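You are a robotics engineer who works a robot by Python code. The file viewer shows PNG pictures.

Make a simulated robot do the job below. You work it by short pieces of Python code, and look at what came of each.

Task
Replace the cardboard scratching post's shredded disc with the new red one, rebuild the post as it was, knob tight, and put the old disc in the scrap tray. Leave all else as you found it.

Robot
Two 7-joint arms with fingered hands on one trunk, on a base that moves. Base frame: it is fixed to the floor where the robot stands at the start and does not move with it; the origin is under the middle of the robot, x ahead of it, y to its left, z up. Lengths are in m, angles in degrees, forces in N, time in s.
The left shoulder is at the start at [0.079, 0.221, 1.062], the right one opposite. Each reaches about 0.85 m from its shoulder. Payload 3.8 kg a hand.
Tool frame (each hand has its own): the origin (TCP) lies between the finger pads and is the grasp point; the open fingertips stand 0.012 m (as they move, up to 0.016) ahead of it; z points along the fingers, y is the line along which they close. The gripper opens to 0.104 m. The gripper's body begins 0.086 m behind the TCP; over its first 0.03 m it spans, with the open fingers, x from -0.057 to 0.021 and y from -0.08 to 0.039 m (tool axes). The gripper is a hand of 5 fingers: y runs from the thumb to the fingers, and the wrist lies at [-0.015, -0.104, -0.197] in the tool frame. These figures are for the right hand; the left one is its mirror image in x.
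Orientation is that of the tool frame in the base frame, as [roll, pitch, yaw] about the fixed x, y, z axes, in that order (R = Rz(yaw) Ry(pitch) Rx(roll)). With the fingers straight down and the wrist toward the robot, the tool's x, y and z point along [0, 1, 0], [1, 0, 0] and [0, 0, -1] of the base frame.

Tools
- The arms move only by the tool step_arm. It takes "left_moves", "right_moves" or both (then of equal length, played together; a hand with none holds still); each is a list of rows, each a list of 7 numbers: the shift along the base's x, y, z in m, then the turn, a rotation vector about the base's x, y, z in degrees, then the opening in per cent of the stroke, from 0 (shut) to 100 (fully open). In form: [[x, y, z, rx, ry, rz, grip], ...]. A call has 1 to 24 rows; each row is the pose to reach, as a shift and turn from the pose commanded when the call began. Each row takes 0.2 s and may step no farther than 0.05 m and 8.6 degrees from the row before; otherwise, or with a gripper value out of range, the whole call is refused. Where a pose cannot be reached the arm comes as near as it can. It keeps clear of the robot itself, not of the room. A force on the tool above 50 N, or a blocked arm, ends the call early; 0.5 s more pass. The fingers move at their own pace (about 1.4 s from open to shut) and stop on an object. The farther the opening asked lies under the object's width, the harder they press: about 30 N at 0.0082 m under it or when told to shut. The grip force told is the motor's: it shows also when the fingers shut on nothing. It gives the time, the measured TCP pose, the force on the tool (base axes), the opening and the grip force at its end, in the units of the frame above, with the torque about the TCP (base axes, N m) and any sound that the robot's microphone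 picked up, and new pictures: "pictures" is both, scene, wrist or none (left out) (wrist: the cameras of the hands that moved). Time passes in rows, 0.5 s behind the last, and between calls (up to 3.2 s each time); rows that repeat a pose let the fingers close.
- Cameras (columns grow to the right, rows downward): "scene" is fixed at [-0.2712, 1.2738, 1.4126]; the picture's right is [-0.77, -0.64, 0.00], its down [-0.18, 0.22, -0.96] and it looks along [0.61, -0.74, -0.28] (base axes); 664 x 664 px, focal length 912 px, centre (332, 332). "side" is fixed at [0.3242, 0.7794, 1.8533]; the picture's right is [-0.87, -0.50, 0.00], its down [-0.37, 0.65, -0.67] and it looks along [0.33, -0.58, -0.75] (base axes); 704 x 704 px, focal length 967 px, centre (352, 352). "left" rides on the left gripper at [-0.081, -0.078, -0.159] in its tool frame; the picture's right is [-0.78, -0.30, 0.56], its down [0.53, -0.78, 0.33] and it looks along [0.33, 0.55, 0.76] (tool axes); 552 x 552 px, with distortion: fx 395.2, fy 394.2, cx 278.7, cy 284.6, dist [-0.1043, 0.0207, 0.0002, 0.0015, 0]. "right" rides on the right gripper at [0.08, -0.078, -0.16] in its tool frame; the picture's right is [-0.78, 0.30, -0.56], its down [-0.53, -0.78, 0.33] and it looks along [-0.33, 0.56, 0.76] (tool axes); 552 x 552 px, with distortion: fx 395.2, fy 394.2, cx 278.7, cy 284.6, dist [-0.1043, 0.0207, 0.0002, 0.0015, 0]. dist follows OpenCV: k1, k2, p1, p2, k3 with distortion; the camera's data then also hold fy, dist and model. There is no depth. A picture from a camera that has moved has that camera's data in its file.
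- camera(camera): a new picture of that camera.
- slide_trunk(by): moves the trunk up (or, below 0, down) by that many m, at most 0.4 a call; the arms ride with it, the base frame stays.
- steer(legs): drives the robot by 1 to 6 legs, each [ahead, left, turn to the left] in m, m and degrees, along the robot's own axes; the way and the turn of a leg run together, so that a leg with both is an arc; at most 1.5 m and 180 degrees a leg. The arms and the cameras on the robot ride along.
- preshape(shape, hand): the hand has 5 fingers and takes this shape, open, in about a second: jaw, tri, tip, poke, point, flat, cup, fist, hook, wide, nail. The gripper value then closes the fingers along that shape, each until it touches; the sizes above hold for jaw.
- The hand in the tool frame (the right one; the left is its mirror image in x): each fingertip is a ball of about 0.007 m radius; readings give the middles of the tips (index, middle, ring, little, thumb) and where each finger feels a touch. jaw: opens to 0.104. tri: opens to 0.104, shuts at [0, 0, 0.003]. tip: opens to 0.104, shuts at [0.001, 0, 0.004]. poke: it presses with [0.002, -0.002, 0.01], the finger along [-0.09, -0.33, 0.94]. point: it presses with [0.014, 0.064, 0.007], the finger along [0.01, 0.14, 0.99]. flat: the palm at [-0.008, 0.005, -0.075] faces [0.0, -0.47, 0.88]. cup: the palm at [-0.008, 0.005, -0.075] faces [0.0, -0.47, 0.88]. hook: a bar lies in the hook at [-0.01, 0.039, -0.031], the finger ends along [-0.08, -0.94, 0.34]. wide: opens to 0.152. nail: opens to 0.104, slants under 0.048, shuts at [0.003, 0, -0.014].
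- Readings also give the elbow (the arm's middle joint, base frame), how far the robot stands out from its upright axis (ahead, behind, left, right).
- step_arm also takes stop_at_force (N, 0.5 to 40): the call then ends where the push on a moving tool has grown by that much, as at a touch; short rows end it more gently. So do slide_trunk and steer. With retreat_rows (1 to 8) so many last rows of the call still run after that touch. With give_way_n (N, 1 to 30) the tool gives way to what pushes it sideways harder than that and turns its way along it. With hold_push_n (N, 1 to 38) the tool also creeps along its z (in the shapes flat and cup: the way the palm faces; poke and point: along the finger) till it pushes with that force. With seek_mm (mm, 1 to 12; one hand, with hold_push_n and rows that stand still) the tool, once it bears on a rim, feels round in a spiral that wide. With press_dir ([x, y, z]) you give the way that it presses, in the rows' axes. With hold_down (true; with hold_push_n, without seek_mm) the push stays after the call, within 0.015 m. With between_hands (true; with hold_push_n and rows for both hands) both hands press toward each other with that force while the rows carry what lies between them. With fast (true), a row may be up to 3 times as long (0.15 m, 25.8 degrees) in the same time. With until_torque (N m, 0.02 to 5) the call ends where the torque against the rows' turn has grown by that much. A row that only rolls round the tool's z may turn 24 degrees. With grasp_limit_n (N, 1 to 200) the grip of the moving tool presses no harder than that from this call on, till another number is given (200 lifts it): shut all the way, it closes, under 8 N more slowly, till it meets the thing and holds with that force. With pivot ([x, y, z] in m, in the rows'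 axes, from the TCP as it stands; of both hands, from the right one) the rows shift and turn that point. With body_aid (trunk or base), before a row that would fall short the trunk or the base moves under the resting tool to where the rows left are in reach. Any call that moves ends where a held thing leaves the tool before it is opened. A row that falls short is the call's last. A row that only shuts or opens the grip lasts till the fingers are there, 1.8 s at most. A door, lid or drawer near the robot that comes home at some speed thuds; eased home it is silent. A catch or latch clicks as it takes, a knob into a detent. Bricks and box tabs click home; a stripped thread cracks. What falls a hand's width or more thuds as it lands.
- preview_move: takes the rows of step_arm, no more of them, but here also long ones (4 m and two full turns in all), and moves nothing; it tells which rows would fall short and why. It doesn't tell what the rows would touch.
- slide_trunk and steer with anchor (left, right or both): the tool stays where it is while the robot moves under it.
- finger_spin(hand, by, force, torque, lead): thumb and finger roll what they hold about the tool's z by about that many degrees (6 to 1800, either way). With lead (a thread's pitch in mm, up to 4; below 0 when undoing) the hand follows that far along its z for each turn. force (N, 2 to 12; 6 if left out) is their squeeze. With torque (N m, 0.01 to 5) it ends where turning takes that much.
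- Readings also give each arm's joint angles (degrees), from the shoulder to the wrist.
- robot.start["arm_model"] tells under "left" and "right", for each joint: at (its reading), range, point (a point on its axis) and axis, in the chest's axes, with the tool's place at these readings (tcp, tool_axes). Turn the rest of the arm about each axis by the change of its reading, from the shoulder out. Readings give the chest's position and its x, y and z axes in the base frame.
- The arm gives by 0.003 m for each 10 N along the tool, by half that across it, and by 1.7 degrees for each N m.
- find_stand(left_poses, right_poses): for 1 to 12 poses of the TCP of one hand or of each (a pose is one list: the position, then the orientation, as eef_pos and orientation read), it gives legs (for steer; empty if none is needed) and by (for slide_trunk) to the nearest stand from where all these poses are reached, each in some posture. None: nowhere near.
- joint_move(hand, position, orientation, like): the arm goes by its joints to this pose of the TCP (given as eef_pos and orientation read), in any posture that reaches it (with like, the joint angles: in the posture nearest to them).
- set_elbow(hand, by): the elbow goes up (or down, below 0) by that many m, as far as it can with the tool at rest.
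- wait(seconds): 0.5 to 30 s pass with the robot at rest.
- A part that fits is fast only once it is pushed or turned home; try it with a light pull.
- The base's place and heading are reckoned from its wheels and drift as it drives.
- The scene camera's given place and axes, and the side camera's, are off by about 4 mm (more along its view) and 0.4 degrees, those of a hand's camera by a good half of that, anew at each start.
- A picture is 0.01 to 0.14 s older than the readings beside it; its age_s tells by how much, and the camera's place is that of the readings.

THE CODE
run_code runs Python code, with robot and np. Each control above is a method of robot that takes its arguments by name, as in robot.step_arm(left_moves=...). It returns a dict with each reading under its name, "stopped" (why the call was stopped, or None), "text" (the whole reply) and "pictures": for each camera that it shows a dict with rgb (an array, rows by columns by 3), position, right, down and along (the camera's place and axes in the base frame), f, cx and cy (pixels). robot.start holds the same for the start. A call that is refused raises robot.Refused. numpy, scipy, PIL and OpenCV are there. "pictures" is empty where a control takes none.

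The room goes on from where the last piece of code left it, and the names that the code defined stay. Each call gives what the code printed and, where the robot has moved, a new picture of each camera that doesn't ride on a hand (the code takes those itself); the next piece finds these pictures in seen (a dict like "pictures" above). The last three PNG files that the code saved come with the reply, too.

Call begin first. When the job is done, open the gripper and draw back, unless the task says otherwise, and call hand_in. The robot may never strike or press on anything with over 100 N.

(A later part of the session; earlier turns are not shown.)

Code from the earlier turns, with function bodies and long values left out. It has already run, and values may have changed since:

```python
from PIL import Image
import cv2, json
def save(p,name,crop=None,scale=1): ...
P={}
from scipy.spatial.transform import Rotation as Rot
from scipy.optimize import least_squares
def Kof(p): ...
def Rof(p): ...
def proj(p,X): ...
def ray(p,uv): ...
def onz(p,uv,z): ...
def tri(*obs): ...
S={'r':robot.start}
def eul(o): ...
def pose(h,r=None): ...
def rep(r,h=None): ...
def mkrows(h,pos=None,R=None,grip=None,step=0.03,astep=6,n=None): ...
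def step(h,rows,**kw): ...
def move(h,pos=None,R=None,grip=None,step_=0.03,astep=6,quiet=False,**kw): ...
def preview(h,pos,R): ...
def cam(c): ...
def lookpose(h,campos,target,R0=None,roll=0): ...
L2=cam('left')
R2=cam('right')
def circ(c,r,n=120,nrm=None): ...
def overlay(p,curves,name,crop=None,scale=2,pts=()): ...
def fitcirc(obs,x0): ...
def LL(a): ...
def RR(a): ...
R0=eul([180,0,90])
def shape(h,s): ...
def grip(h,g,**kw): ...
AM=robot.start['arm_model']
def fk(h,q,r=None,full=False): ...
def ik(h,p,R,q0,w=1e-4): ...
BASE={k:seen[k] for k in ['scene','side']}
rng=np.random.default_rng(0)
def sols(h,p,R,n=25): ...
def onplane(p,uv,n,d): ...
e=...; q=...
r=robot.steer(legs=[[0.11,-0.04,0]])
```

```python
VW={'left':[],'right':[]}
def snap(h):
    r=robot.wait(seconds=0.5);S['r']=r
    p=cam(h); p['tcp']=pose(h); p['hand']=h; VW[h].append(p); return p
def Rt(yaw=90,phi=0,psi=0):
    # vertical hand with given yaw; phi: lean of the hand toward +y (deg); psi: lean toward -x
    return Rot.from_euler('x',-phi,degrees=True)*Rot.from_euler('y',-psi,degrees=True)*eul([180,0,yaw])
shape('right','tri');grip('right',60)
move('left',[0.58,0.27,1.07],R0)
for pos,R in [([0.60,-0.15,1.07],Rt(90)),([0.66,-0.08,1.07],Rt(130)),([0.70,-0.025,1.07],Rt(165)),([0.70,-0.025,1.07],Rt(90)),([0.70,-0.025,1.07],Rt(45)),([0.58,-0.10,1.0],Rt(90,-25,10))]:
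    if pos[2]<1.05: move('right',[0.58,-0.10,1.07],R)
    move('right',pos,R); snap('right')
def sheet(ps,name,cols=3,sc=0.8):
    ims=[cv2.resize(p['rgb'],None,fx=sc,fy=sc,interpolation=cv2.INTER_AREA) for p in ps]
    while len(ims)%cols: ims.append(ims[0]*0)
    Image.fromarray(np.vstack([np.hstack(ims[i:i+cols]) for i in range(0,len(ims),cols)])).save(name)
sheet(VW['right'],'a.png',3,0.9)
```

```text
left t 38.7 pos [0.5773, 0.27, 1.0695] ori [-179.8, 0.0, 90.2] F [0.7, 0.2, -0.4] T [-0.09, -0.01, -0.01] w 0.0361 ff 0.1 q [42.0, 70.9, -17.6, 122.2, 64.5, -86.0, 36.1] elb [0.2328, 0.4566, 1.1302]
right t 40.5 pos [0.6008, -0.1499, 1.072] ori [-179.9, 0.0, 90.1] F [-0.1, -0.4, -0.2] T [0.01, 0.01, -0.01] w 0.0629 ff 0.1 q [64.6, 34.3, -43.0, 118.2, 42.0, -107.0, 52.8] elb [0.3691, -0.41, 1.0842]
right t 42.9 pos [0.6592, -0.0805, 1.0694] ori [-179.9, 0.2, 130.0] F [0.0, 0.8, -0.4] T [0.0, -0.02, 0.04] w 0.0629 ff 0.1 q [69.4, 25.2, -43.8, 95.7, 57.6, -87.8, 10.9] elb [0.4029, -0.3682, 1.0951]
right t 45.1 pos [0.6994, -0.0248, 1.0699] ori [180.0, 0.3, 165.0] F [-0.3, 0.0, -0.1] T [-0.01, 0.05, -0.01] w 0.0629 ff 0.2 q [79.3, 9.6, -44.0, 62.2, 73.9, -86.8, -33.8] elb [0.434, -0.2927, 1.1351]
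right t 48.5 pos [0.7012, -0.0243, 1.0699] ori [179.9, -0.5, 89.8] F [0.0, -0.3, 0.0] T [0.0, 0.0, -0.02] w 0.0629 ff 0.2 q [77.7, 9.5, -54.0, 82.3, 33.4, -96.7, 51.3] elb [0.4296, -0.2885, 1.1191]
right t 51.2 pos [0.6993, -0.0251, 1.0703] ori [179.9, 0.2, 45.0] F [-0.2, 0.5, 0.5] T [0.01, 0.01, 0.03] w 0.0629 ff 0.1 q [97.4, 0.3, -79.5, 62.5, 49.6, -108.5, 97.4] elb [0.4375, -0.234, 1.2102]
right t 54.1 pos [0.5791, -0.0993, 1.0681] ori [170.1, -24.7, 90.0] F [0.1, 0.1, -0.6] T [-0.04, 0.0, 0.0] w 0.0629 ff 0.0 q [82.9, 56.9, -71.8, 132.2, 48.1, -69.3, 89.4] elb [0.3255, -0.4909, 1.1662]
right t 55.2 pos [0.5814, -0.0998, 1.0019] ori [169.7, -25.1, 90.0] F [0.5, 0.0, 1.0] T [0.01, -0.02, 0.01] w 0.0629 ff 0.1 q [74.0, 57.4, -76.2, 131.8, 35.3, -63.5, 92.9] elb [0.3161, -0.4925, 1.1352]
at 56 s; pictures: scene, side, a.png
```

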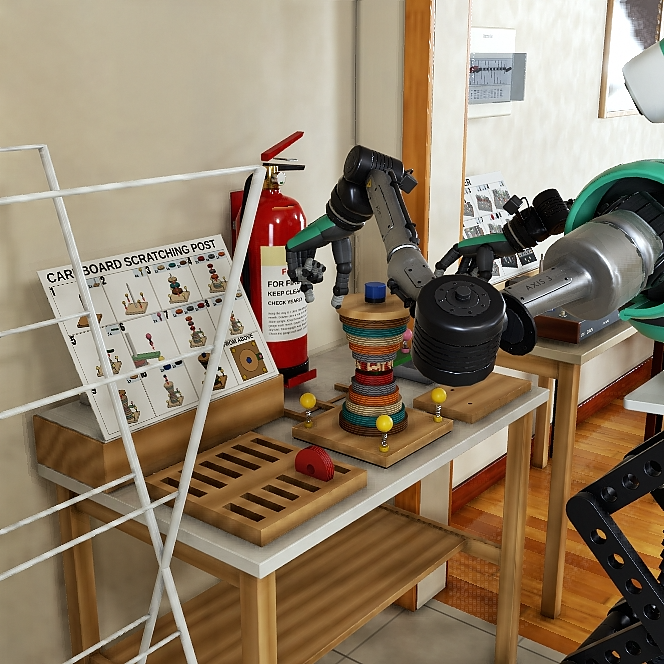

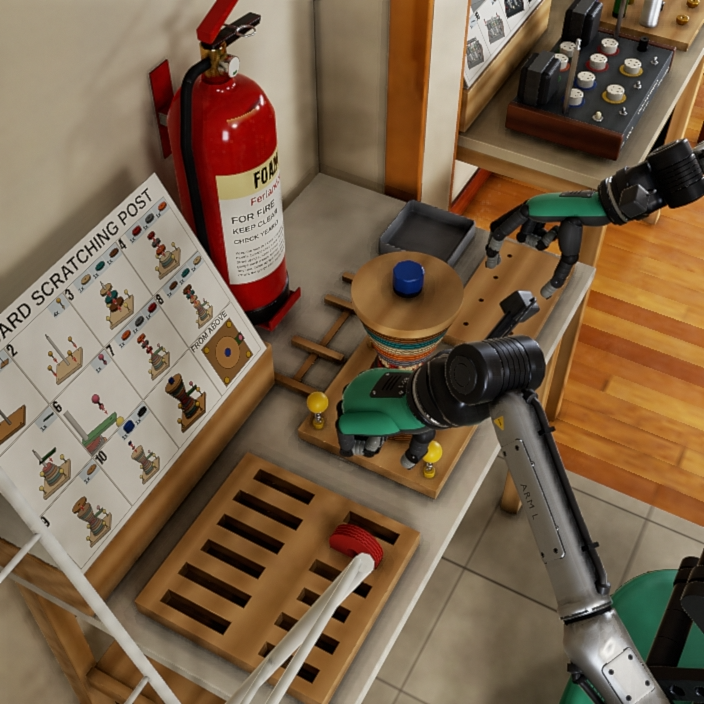

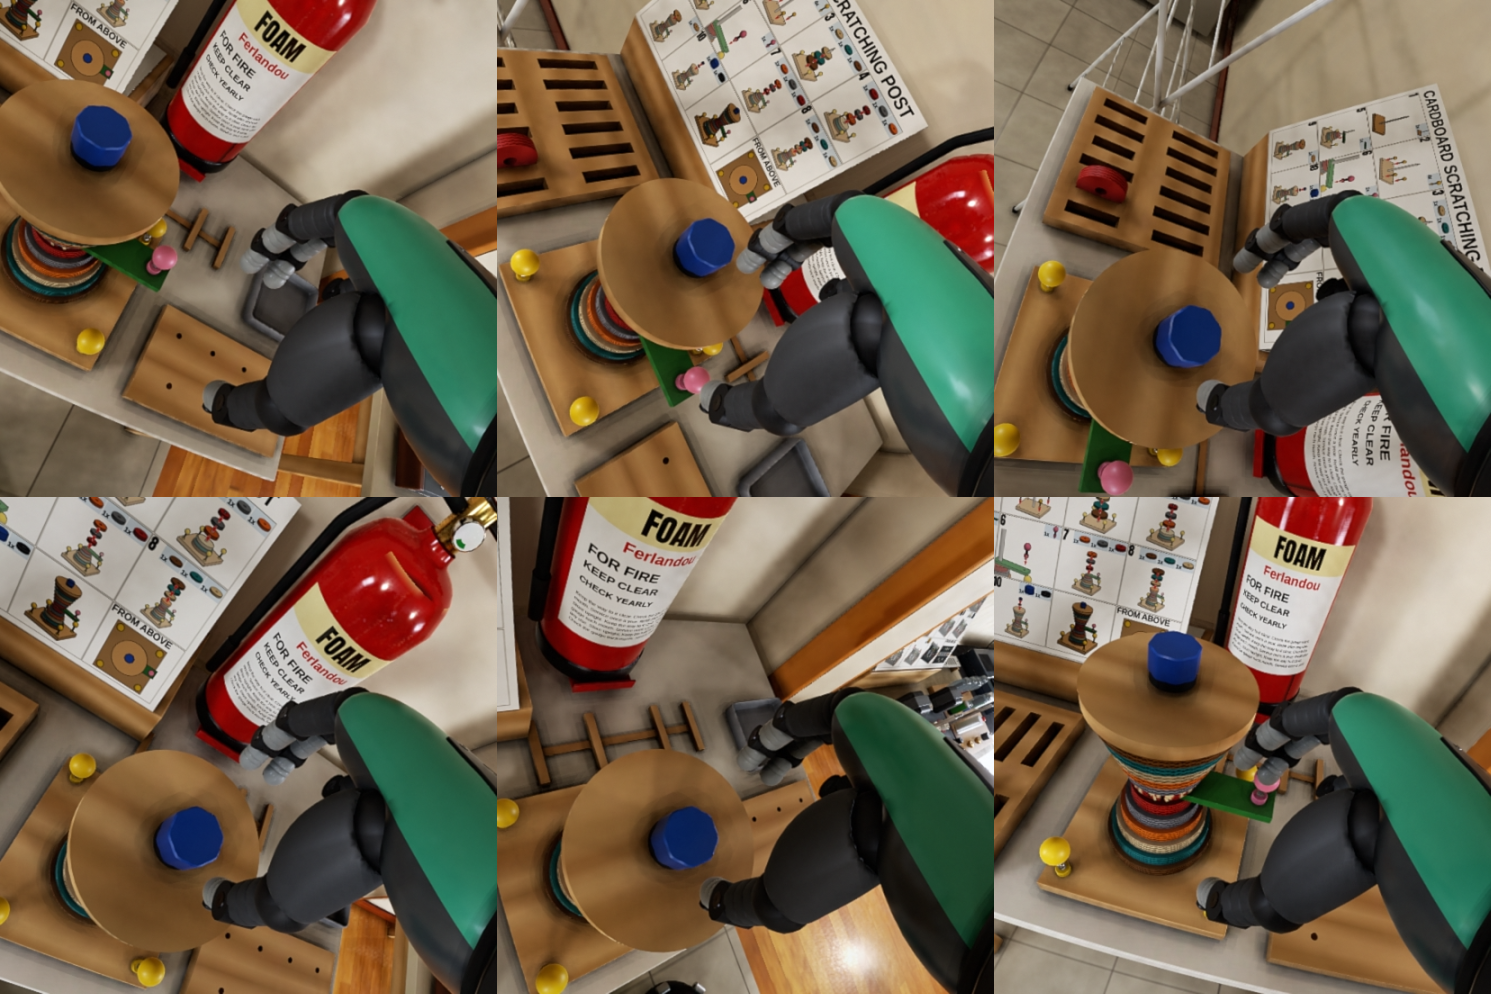

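```python
move('right',[0.58,-0.27,1.05],Rt(90))
shape('left','tri');grip('left',60)
for pos,R in [([0.60,0.10,1.07],Rt(90)),([0.66,0.03,1.07],Rt(50)),([0.70,-0.025,1.07],Rt(15)),([0.70,-0.025,1.07],Rt(90)),([0.70,-0.025,1.07],Rt(125)),([0.58,0.06,1.0],Rt(90,25,10))]:
    if pos[2]<1.05: move('left',[0.58,0.06,1.07],R)
    move('left',pos,R); snap('left')
sheet(VW['left'],'a.png',3,0.9)
```

```text
right t 57.3 pos [0.5788, -0.2705, 1.0509] ori [-179.8, -0.2, 89.6] F [-0.8, -0.2, -0.4] T [-0.02, -0.01, 0.0] w 0.0629 ff 0.0 q [87.0, 71.8, -71.0, 126.2, 64.6, -78.7, 55.0] elb [0.2642, -0.5303, 1.1886]
left t 61.3 pos [0.6, 0.1003, 1.0701] ori [179.9, 0.2, 90.3] F [0.2, -0.5, 0.4] T [0.03, 0.02, 0.0] w 0.0628 ff 0.0 q [62.5, 39.7, -40.4, 119.8, 44.7, -104.4, 51.1] elb [0.3549, 0.3528, 1.0846]
left t 63.8 pos [0.6598, 0.0323, 1.0698] ori [179.9, 0.0, 50.0] F [0.0, 0.5, 0.7] T [-0.01, 0.0, -0.03] w 0.063 ff 0.1 q [68.4, 29.3, -42.0, 97.0, 60.3, -87.3, 8.4] elb [0.3889, 0.3087, 1.0925]
left t 66.1 pos [0.7009, -0.0258, 1.0701] ori [179.7, 0.1, 14.9] F [0.0, 0.8, -0.7] T [0.04, 0.02, -0.05] w 0.063 ff 0.1 q [78.6, 13.1, -43.0, 63.9, 75.9, -88.1, -35.6] elb [0.4263, 0.2265, 1.1313]
left t 69.5 pos [0.699, -0.0268, 1.0709] ori [-179.7, 0.2, 90.1] F [1.0, -0.2, -0.1] T [-0.01, 0.02, -0.02] w 0.063 ff 0.1 q [77.1, 14.0, -53.1, 85.8, 35.7, -97.2, 49.7] elb [0.4251, 0.2283, 1.1184]
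left t 71.7 pos [0.7022, -0.0227, 1.0703] ori [179.7, -0.1, 125.3] F [0.1, -0.5, 0.3] T [-0.03, -0.02, 0.01] w 0.063 ff 0.1 q [90.3, 8.7, -70.5, 74.2, 40.7, -108.2, 86.1] elb [0.4378, 0.1973, 1.1791]
left t 74.3 pos [0.5774, 0.0561, 1.0714] ori [170.4, 25.0, 89.9] F [0.0, -0.7, 0.1] T [-0.02, 0.01, -0.01] w 0.063 ff 0.1 q [69.0, 62.1, -56.6, 133.6, 50.9, -68.6, 80.4] elb [0.2927, 0.4262, 1.1362]
left t 75.4 pos [0.5807, 0.0624, 0.9985] ori [170.0, 24.7, 90.1] F [0.8, 0.7, 0.3] T [-0.03, 0.02, 0.01] w 0.063 ff 0.2 q [59.5, 63.8, -61.0, 133.2, 38.2, -60.9, 83.3] elb [0.274, 0.431, 1.1181]
at 76 s; pictures: scene, side, a.png
```

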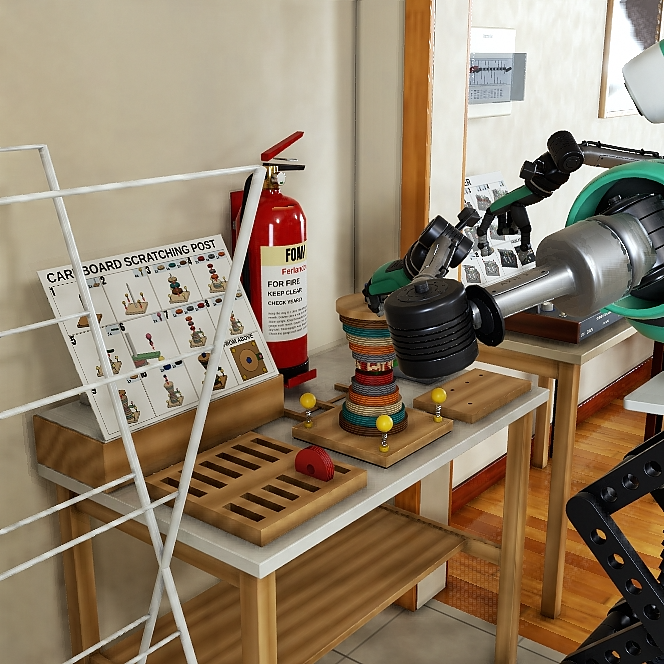

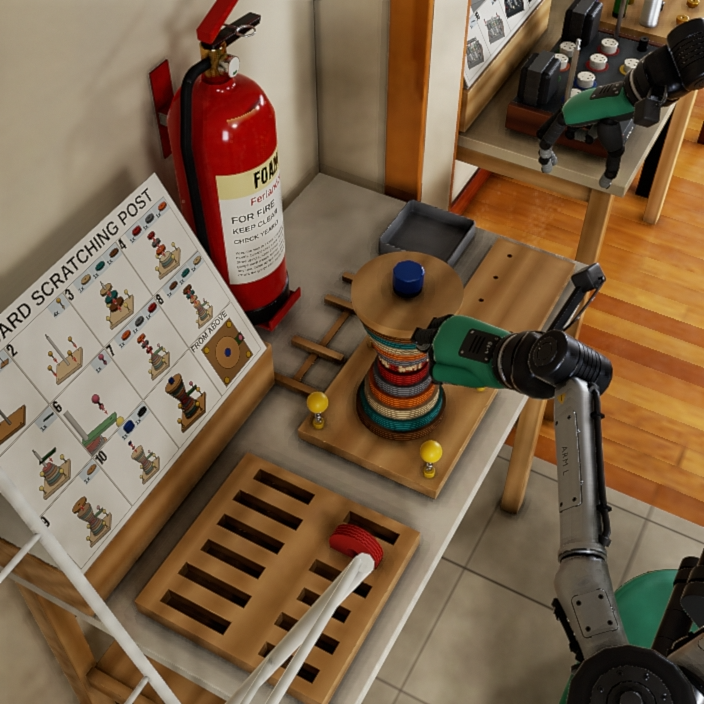

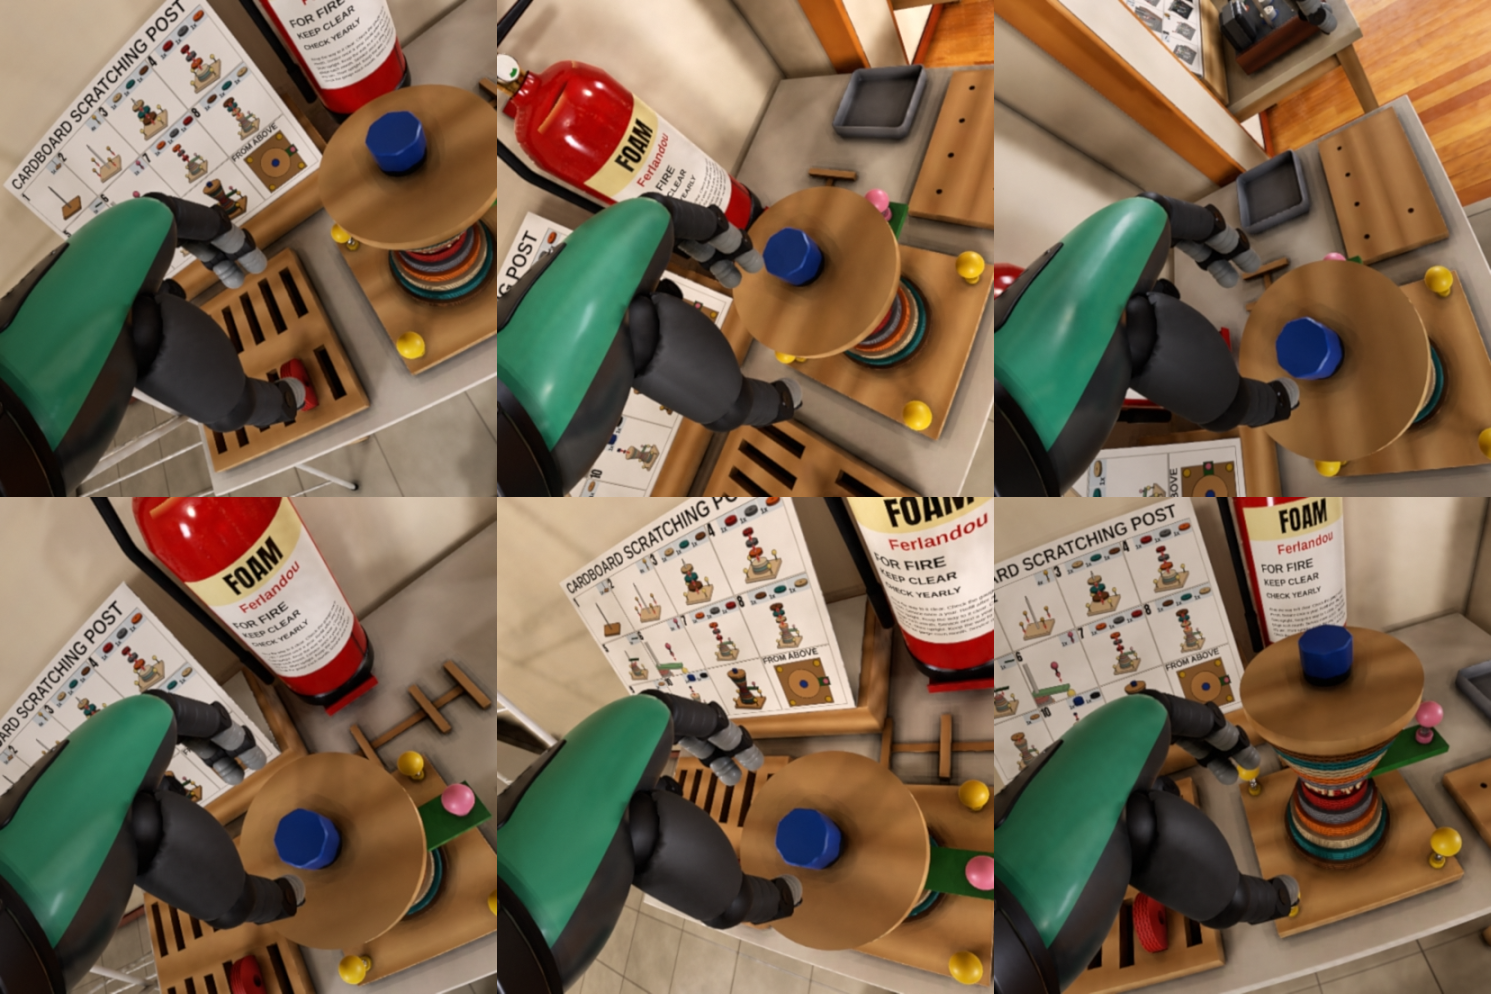

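```python
from scipy.sparse import lil_matrix
ALL=VW['left']+VW['right']
sift=cv2.SIFT_create(3000,contrastThreshold=0.02)
FE=[]
for p in ALL:
    g=cv2.resize(cv2.cvtColor(p['rgb'],cv2.COLOR_RGB2GRAY),None,fx=2,fy=2,interpolation=cv2.INTER_CUBIC)
    k,d=sift.detectAndCompute(g,None); FE.append((np.array([(np.array(x.pt)-0.25+0.5)/2-0.5 for x in k]),d))
bf=cv2.BFMatcher(); MM=[]
for i in range(len(ALL)):
    for j in range(i+1,len(ALL)):
        if np.linalg.norm(ALL[i]['position']-ALL[j]['position'])<0.04: continue
        for a,b in bf.knnMatch(FE[i][1],FE[j][1],k=2):
            if a.distance<0.72*b.distance:
                u,v=FE[i][0][a.queryIdx],FE[j][0][a.trainIdx]
                try: X,e=tri((ALL[i],u),(ALL[j],v))
                except Exception: continue
                if np.abs(e).max()<4 and 0.55<X[0]<1.1 and -0.5<X[1]<0.5 and 0.7<X[2]<1.12 and not (X[0]<0.8 and X[2]>0.9): MM.append((i,u,j,v))
print(len(MM))
def bluec(p):
    a=p['rgb'].astype(int); m=((a[...,2]>a[...,0]+25)&(a[...,2]>a[...,1]+15)).astype(np.uint8)
    n,l,st,c=cv2.connectedComponentsWithStats(m); k=1+np.argmax(st[1:,4]); 
    hull=cv2.convexHull(np.argwhere(l==k)[:,::-1].astype(np.float32)); M=cv2.moments(hull); return np.array([M['m10'],M['m01']])/M['m00']
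KB=[bluec(p) for p in ALL]
print(tri(*[(p,u) for p,u in zip(ALL,KB)]))
def nrm(p,uv): return Rof(p)@ray(p,uv)
I=np.array([m[0] for m in MM]);J=np.array([m[2] for m in MM])
NU=np.array([nrm(ALL[m[0]],m[1]) for m in MM]);NV=np.array([nrm(ALL[m[2]],m[3]) for m in MM])
def adj(p,x):
    q=dict(p);R=Rof(p); q['position']=p['position']+R.T@x[:3]; Rn=Rot.from_rotvec(x[3:]).as_matrix()@R
    q['right'],q['down'],q['along']=Rn; return q
def res(x):
    cs=[adj(p,x[:6] if p['hand']=='left' else x[6:12]) for p in ALL]
    Rs=np.array([Rof(c) for c in cs]);Ps=np.array([c['position'] for c in cs])
    a=np.einsum('nij,ni->nj',Rs[I],NU);b=np.einsum('nij,ni->nj',Rs[J],NV);t=Ps[J]-Ps[I];t/=np.linalg.norm(t,axis=1)[:,None]
    e=np.einsum('ni,ni->n',np.cross(a,b),t)/np.sqrt(np.sum(np.cross(t,a)**2,1)+np.sum(np.cross(t,b)**2,1))*395
    k=np.concatenate([proj(c,x[12:15])[0]-u for c,u in zip(cs,KB)])
    return np.r_[e*0.5,k,x[:3]/0.003,x[3:6]/0.005,x[6:9]/0.003,x[9:12]/0.005]
x0=np.r_[np.zeros(12),0.7,-0.025,1.004]
print(np.median(np.abs(res(x0)[:len(MM)]))*2)
s=least_squares(res,x0,loss='soft_l1',f_scale=0.7,x_scale=1e-3)
print(s.x,np.median(np.abs(s.fun[:len(MM)]))*2,np.round(s.fun[len(MM):len(MM)+24],1))
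```

```text
10496
(array([ 0.6996, -0.0229,  1.0043]), [[-1.8, 0.5], [-2.5, -2.3], [-4.2, -5.1], [-1.7, -0.9], [-3.4, 0.2], [-2.1, 1.1], [1.1, 2.2], [-1.5, 1.3], [-5.0, -2.7], [-0.8, -0.4], [-0.6, -1.0], [1.1, 1.8]])
0.5378811141761279
[-0.004  -0.0012  0.002   0.0029 -0.0053  0.0024 -0.0016  0.0016  0.0039 -0.0074  0.0009 -0.0008  0.7004 -0.0216  1.0044] 0.25797132555234575 [ 1.   1.2 -0.2 -0.3 -0.6 -1.2  0.5  0.3 -0.5 -0.   0.3  1.   0.7 -0.9  0.8 -0.2 -1.5 -2.6 -0.1 -0.7 -1.   0.2  1.4 -0.2]
at 76 s; pictures: none, as the robot has not moved
```

```python
XC={'left':s.x[:6].copy(),'right':s.x[6:12].copy()}
def cor(p): return adj(p,XC[p['hand']])
VC={h:[cor(p) for p in VW[h]] for h in VW}
def snap(h,w=0.5):
    if w: S['r']=robot.wait(seconds=w)
    p=cam(h); p['tcp']=pose(h); p['hand']=h; return cor(p)
AX=np.array([0.7004,-0.0218])
def stack(ax=None,upto=99):
    ax=AX if ax is None else ax
    cs=[]
    for z0,z1,r in [(0.861,0.879,0.038),(0.879,0.897,0.043),(0.897,0.915,0.048),(0.915,0.933,0.053),(0.933,0.951,0.058),(0.951,0.969,0.063),(0.969,0.983,0.0715),(0.983,0.992,0.0175),(0.992,1.016,0.018)][:upto]:
        cs.append(circ([*ax,z0],r))
        if z0>0.96: cs.append(circ([*ax,z1],r))
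    cs.append(circ([*ax,0.742],0.063))
    return cs
overlay(VC['left'][5],stack(),'a.png',(240,120,540,470),3.3)
overlay(VC['right'][5],stack(),'b.png',(40,120,340,470),3.3)
overlay(VC['right'][3],stack()[6:],'c.png',(50,250,330,530),3.3)
print('pink',tri((VC['left'][5],((1429-994)/.9,(714-497)/.9)),(VC['left'][3],(458/.9,(800-497)/.9)),(VC['right'][0],(163/.9,258/.9)),(VC['right'][2],((1115-994)/.9,477/.9))))
```

```text
pink (array([ 0.7018, -0.1235,  0.8967]), [[0.1, 0.7], [-0.2, 0.3], [1.4, -0.7], [-0.5, -0.6]])
at 76 s; pictures: a.png, b.png, c.png
```

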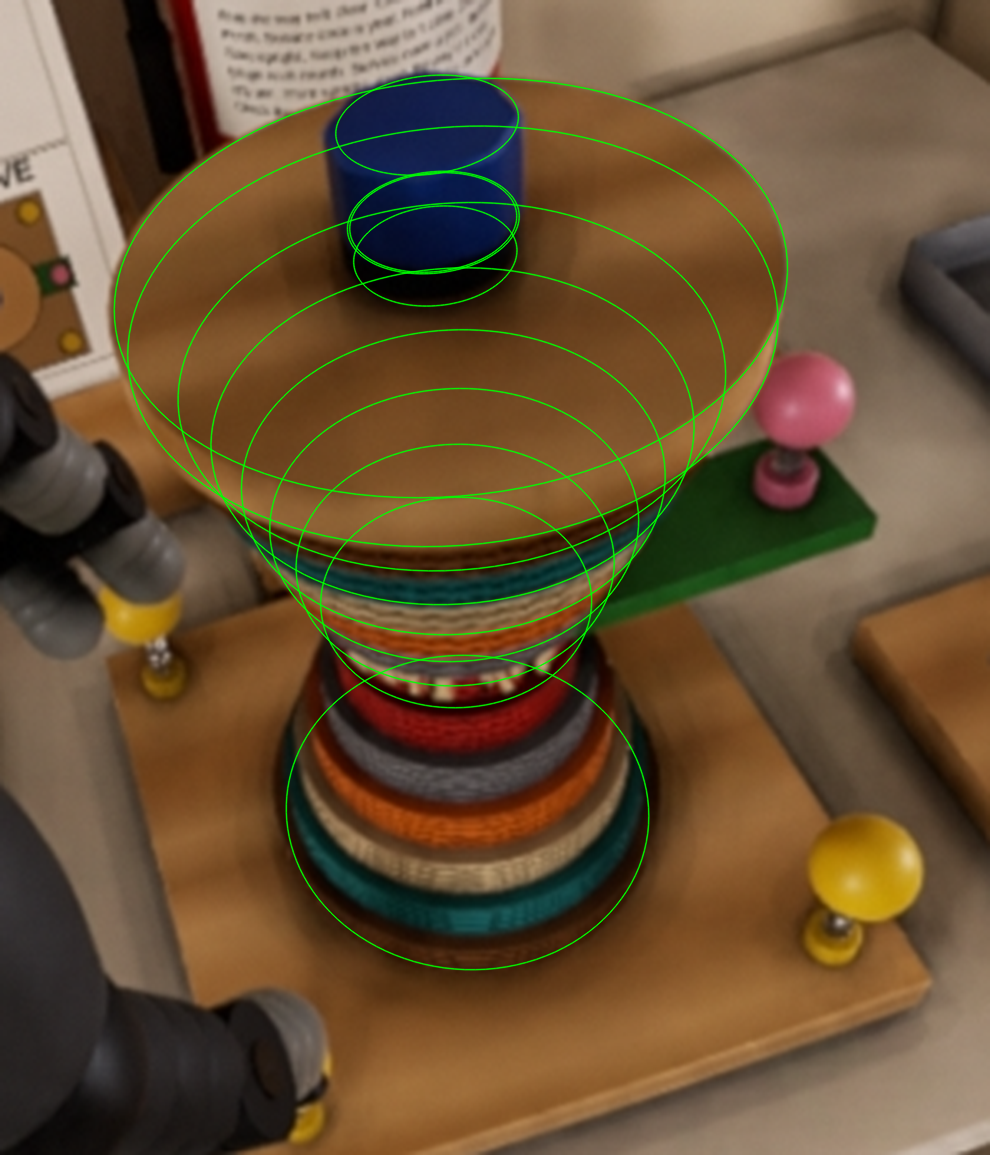

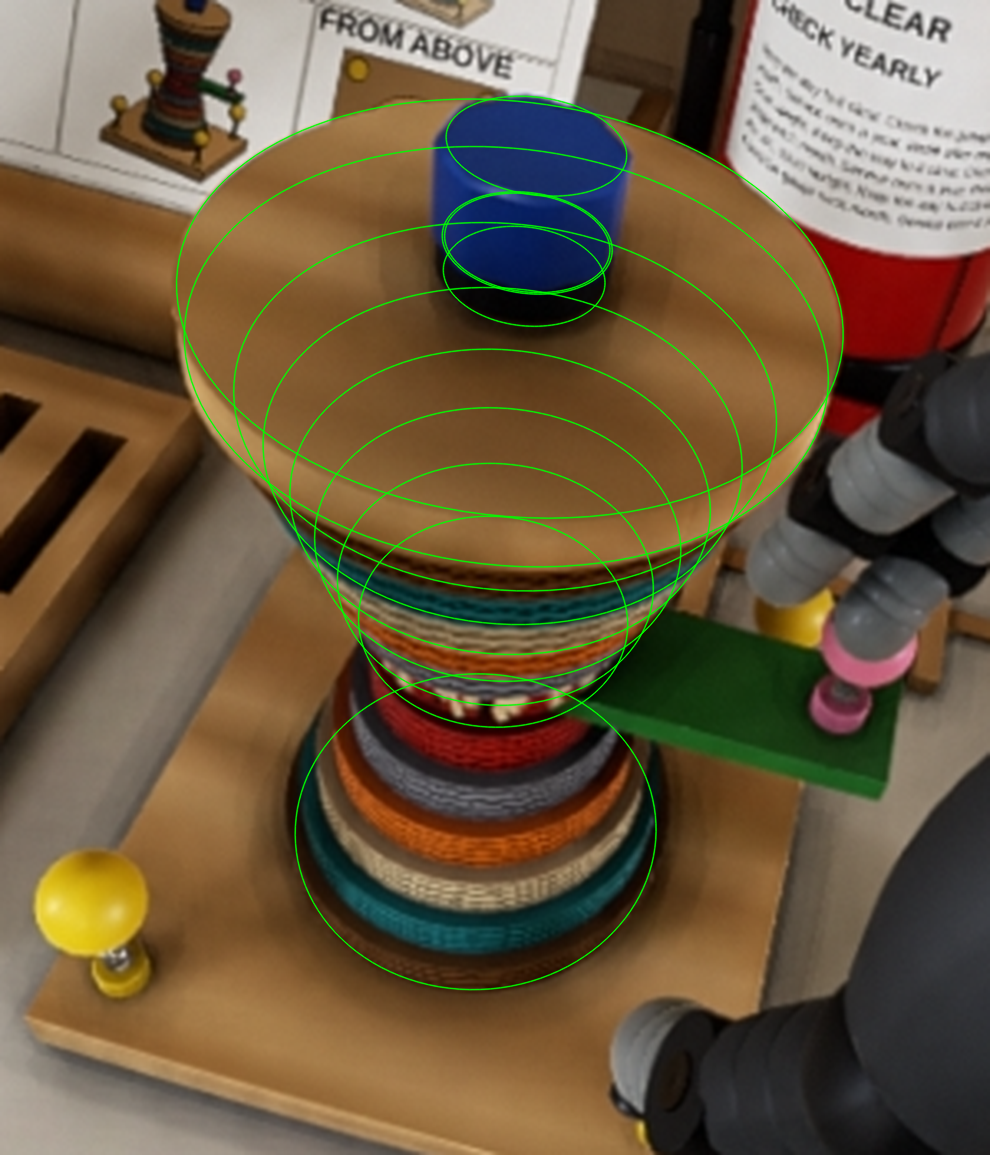

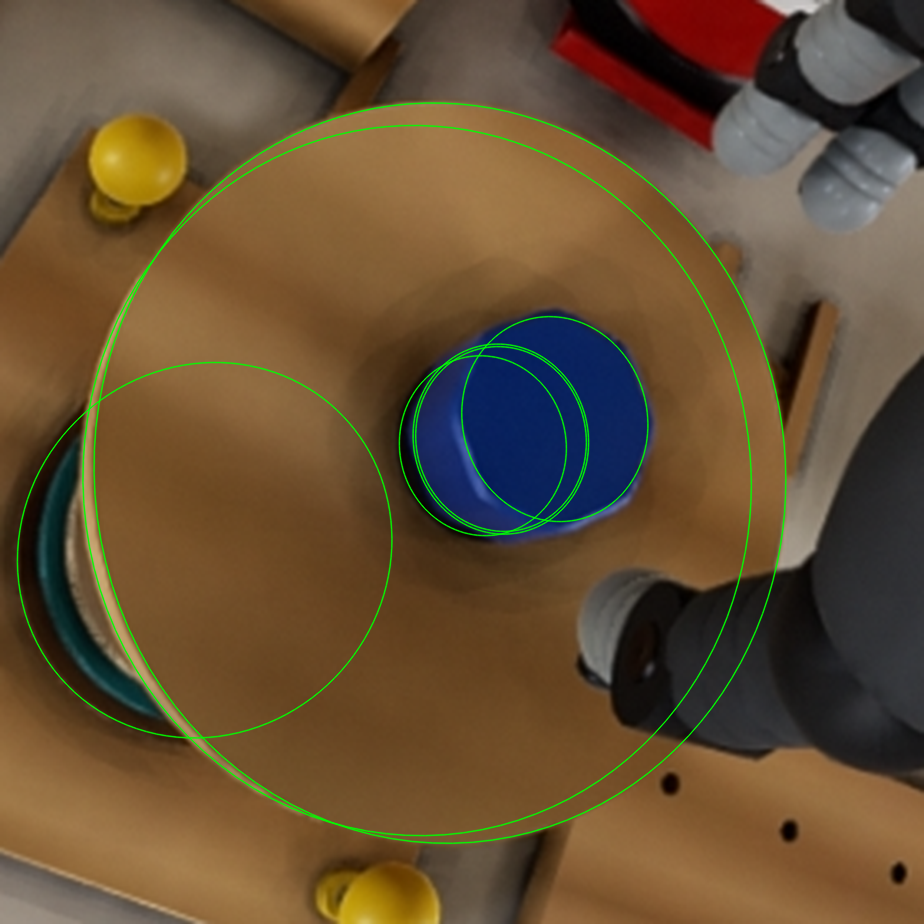

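```python
move('left',[0.56,0.20,1.02],Rt(80))
def rect(p,c,z,half=0.04,n=600):
    xs=c[0]+np.linspace(half,-half,n);ys=c[1]+np.linspace(half,-half,n)
    X,Y=np.meshgrid(xs,ys,indexing='ij');uv=proj(p,np.stack([X.ravel(),Y.ravel(),np.full(n*n,z)],1)).reshape(n,n,2).astype(np.float32)
    return cv2.remap(p['rgb'],uv[...,0],uv[...,1],cv2.INTER_CUBIC)
def gam(a,g=0.6): return (255*(a/255.)**g).astype(np.uint8)
Image.fromarray(gam(np.hstack([rect(VC[h][i],AX,1.016,0.03,450) for h,i in [('right',3),('right',2),('left',3)]]))).save('a.png')
```

```text
left t 77.4 pos [0.5617, 0.2016, 1.0207] ori [180.0, 0.4, 80.1] F [-0.2, 0.2, 0.0] T [-0.01, 0.04, -0.01] w 0.063 ff 0.0 q [67.7, 78.2, -56.4, 128.8, 66.2, -69.5, 41.6] elb [0.2267, 0.4612, 1.1719]
at 77 s; pictures: scene, side, a.png
```

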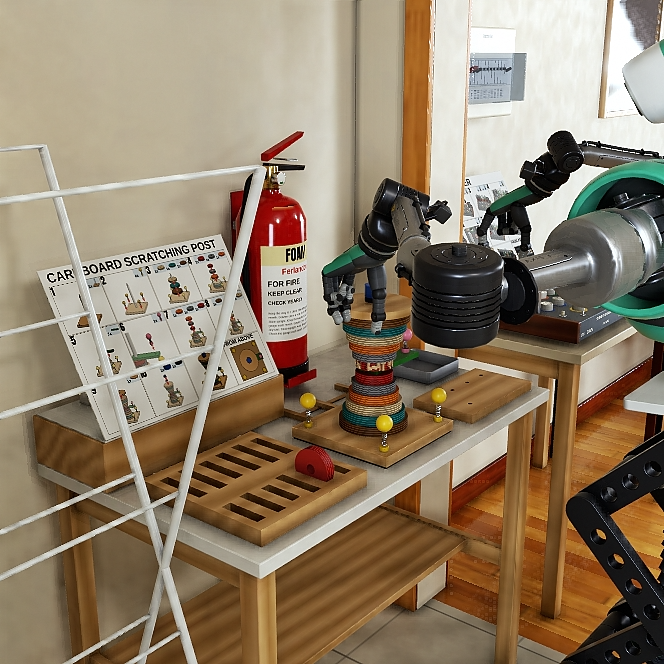

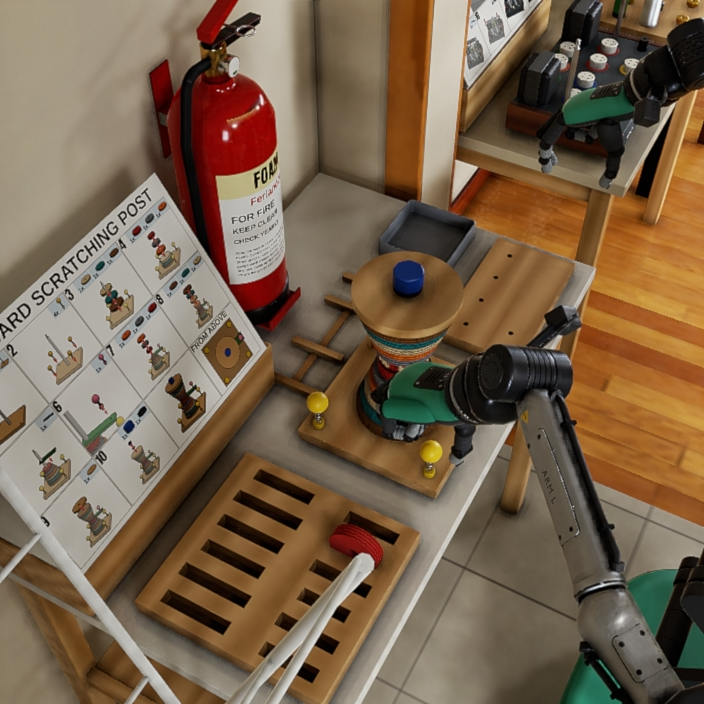

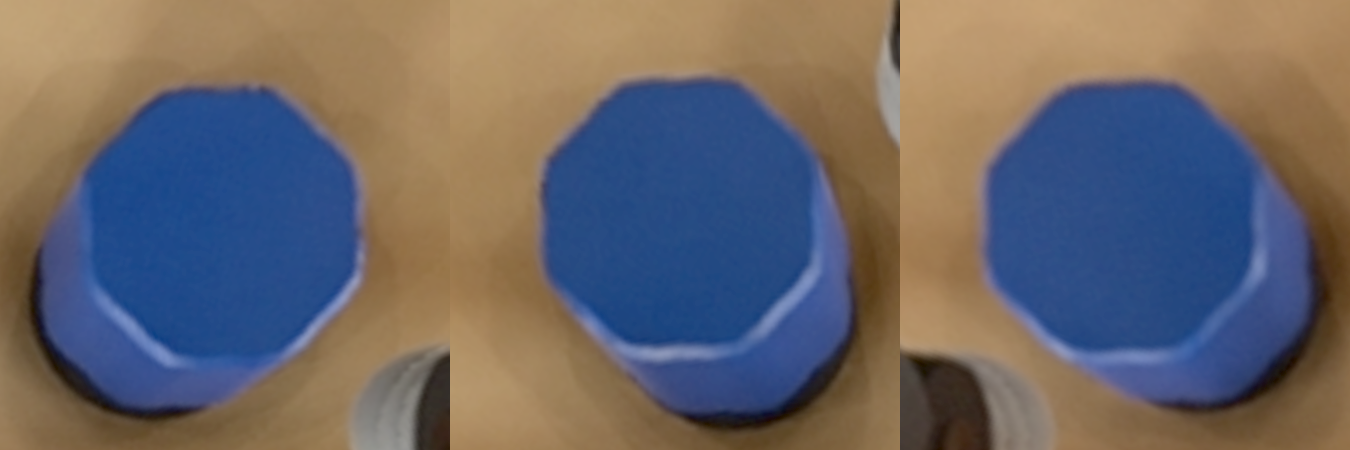

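```python
def fine(h,pos,R,grip=None,tol=0.0006,n=3,**kw):
    for i in range(n):
        p,Rm=pose(h)
        if np.linalg.norm(p-pos)<tol and np.degrees((R*Rm.inv()).magnitude())<0.4: break
        r=move(h,pos,R,grip,quiet=True,**kw)
        if r.get('stopped'): print('STOP',r['stopped']);break
    return S['r']
AX=np.array([0.7008,-0.0218])
move('right',[0.62,-0.14,1.07],Rt(92))
move('right',[*AX,1.06],Rt(92))
fine('right',np.r_[AX,1.04],Rt(92))
r=move('right',[*AX,1.008],Rt(92),step_=0.008,stop_at_force=6)
fine('right',np.r_[AX,1.008],Rt(92))
a=snap('right')
r=grip('right',0,grasp_limit_n=15);print(r['text'])
r=robot.wait(seconds=1);S['r']=r;rep(r,'right')
b=snap('right');sheet([a,b],'a.png',2,1.3)
```

```text
right t 79.0 pos [0.6208, -0.1415, 1.0693] ori [-180.0, 0.2, 91.9] F [0.9, 0.8, 0.7] T [0.0, -0.04, 0.02] w 0.0629 ff 0.1 q [92.4, 44.8, -74.7, 113.5, 59.7, -87.3, 63.8] elb [0.3718, -0.4479, 1.1929]
right t 80.6 pos [0.6996, -0.021, 1.0595] ori [179.8, -0.2, 92.3] F [0.3, -0.7, 0.6] T [0.03, 0.04, -0.02] w 0.0629 ff 0.1 q [94.5, 17.4, -79.2, 82.5, 55.3, -82.5, 61.8] elb [0.4326, -0.3198, 1.1972]
right t 84.5 pos [0.7025, -0.0214, 1.0059] ori [180.0, -0.2, 92.3] F [0.0, 0.4, -0.2] T [0.0, 0.03, 0.02] w 0.0629 ff 0.1 q [90.9, 18.2, -82.8, 83.3, 52.0, -78.0, 64.6] elb [0.4316, -0.3236, 1.176]
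t: 87.7
left_eef_pos: [0.5616, 0.2016, 1.0211]
left_orientation: [180.0, 0.4, 80.2]
left_wrist_force: [-0.1, 0.2, 0.1]
left_mean force: [-0.14, 0.23, -0.1]
left_torque: [0.0, 0.01, 0.01]
left_grip_width: 0.063
left_finger_force: 0.1
left_shape: tri
left_fingertips: [[-0.008, 0.0376, 0.0044], [0.0091, 0.0376, 0.004], [0.0252, -0.0075, -0.0559], [0.0364, -0.0082, -0.0617], [0.0004, -0.0394, 0.0028]]
left_joint angles: [67.8, 78.1, -56.4, 128.9, 66.2, -69.6, 41.8]
left_elbow: [0.2252, 0.4609, 1.172]
right_eef_pos: [0.7013, -0.0229, 1.0085]
right_orientation: [179.8, -0.2, 91.8]
right_wrist_force: [1.4, 0.1, 0.4]
right_mean force: [0.83, -0.01, 0.24]
right_torque: [0.03, -0.03, -0.02]
right_grip_width: 0.0316
right_finger_force: 10.9
right_shape: tri
right_fingertips: [[0.0085, 0.0229, 0.0036], [-0.0089, 0.0221, 0.0034], [-0.0257, -0.0075, -0.0613], [-0.0364, -0.0069, -0.0673], [-0.0001, -0.0262, 0.0032]]
right_touch: [[0.0081, 0.018, 0.0039], [-0.0078, 0.0179, 0.0042], -, -, [0.0004, -0.02, 0.0027]]
right_joint angles: [91.1, 18.3, -82.7, 83.8, 52.0, -78.7, 65.2]
right_elbow: [0.4294, -0.323, 1.1769]
right joints allow a turn about the tool's z of: [80.0, -100.0]
trunk travel left (down, up): [-0.27, 0.187]
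robot x, y, heading: [0.1067, -0.0399, 0.2]
stands out: [0.653, 0.372, 0.573, 0.353]
chest position: [0.1062, -0.0411, 1.1979]
chest axes: [[0.9956, 0.002, -0.0937], [-0.002, 1.0, -0.0001], [0.0937, 0.0003, 0.9956]]
right t 88.7 pos [0.7013, -0.023, 1.0086] ori [179.8, -0.2, 91.8] F [1.9, -0.4, 0.4] T [0.01, -0.03, -0.03] w 0.0316 ff 13.6 q [91.1, 18.3, -82.7, 83.8, 52.0, -78.7, 65.2] elb [0.4294, -0.323, 1.1769]
at 89 s; pictures: scene, side, a.png
```

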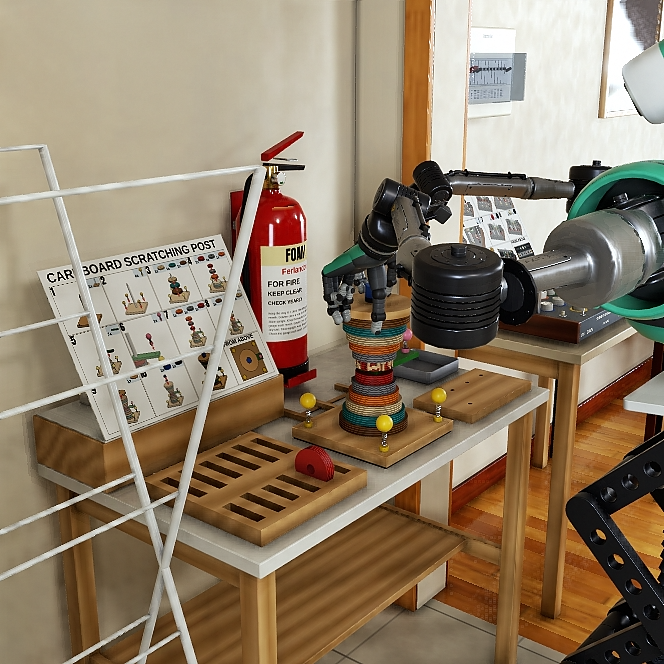

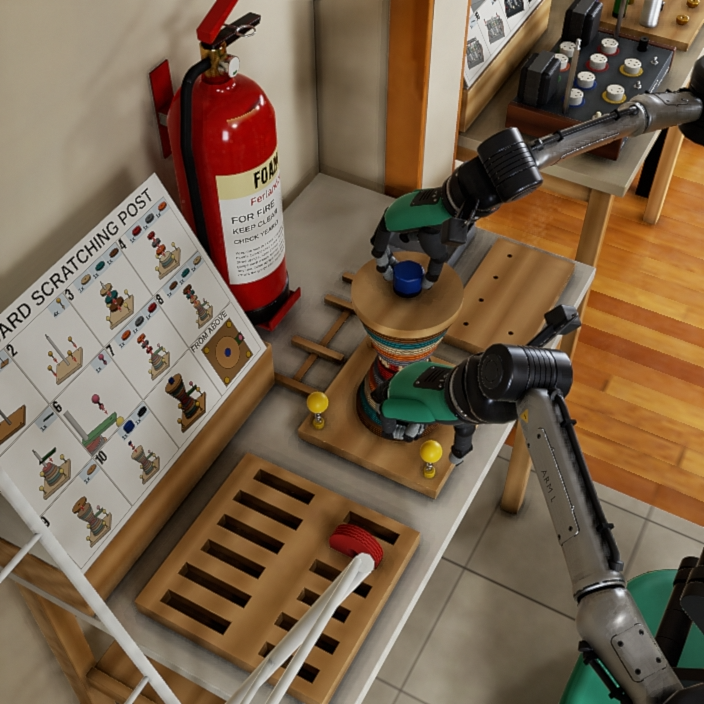

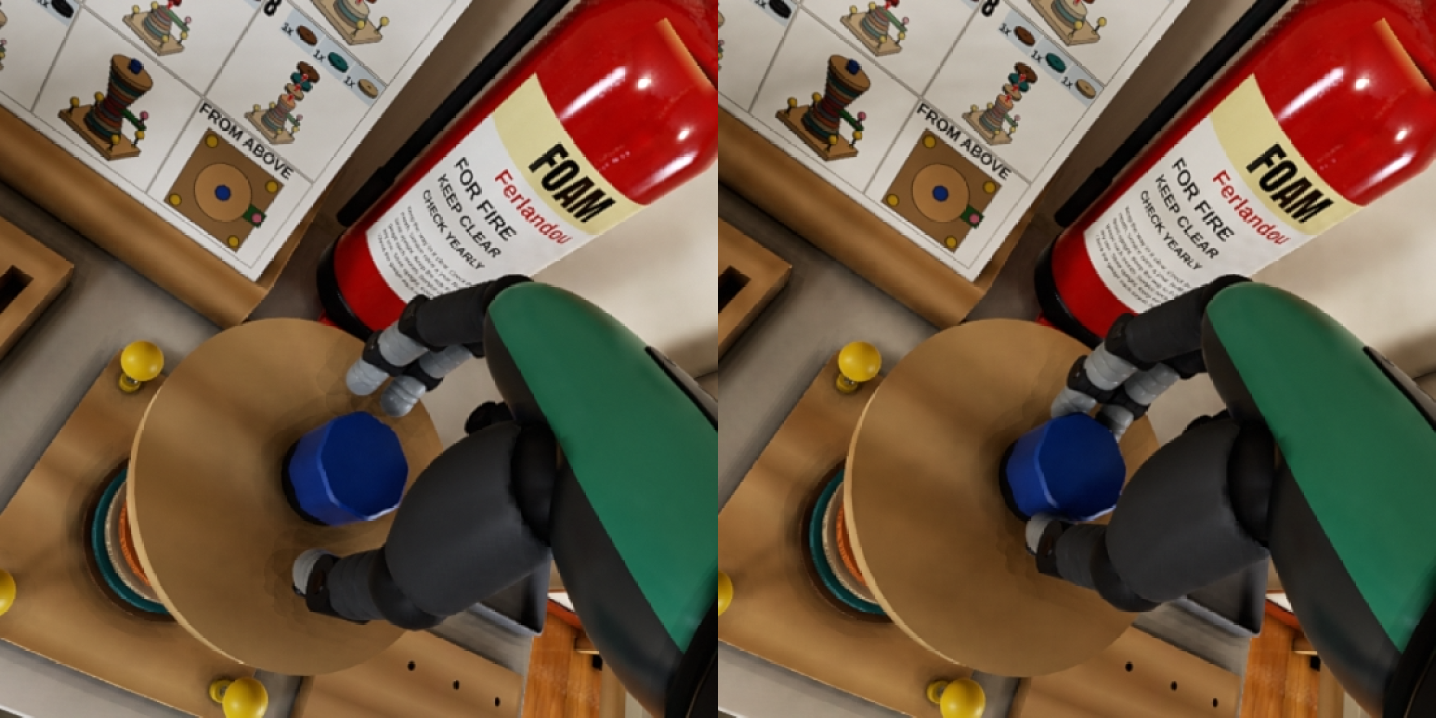

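```python
def ybs(p,guess,w=14):
    out=[]
    a=p['rgb'].astype(int)
    for u,v in guess:
        s=a[v-w:v+w,u-w:u+w]; m=((s[...,0]>150)&(s[...,1]>115)&(s[...,2]<0.45*s[...,1])&(s[...,1]>0.72*s[...,0]))
        yy,xx=np.nonzero(m); out.append([round(u-w+xx.mean(),1),round(v-w+yy.mean(),1)] if len(xx)>20 else None)
    return out
GS=[(317,402),(431,451),(484,363)]
print(ybs(BASE['side'],GS))
for i in range(6):
    r=step('right',[[0,0,0,0,0,1.5,0],[0,0,0,0,0,3,0]],until_torque=0.4)
    print(r['right_eef_pos'],r['right_orientation'],r['right_wrist_force'],r['right_torque'],r['right_finger_force'],r['stopped'],ybs(cam('side'),GS))
    if r['stopped']: break
print(r['right_touch'])
b=snap('right');save(b,'a.png',scale=1.5)
```

```text
[[np.float64(318.5), np.float64(402.9)], [np.float64(432.7), np.float64(453.0)], [np.float64(488.2), np.float64(367.3)]]
[0.7006, -0.0232, 1.0078] [179.7, -0.2, 94.6] [0.7, 0.1, 1.0] [0.01, -0.01, -0.05] 13.2 None [[np.float64(319.1), np.float64(403.9)], [np.float64(432.6), np.float64(452.8)], None]
[0.7008, -0.0235, 1.0078] [179.7, -0.1, 97.4] [2.9, 0.2, 0.6] [0.01, -0.04, -0.13] 14.7 None [[np.float64(319.0), np.float64(403.8)], [np.float64(432.6), np.float64(452.7)], None]
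[0.7008, -0.0237, 1.0079] [179.6, 0.1, 100.4] [2.2, 0.5, -0.2] [-0.02, -0.03, -0.18] 15.6 None [[np.float64(319.1), np.float64(403.9)], [np.float64(432.5), np.float64(452.7)], None]
[0.7029, -0.0231, 1.0083] [179.7, 0.1, 103.1] [2.0, -1.0, 0.0] [0.02, -0.04, -0.3] 14.4 None [[np.float64(318.8), np.float64(403.8)], [np.float64(432.3), np.float64(452.6)], None]
[0.7031, -0.0231, 1.0081] [179.6, 0.3, 105.9] [2.1, -1.6, 1.4] [-0.04, -0.01, -0.37] 15.1 None [[np.float64(319.0), np.float64(403.8)], [np.float64(432.5), np.float64(452.8)], None]
[0.7031, -0.0227, 1.0079] [179.6, 0.4, 108.9] [0.7, -2.4, 1.1] [0.0, -0.03, -0.45] 14.7 None [[np.float64(319.0), np.float64(403.8)], [np.float64(432.6), np.float64(452.7)], None]
[[0.0066, 0.0177, 0.0037], [-0.0063, 0.0171, 0.0037], None, None, [0.0016, -0.0193, 0.0026]]
at 94 s; pictures: scene, side, a.png
```

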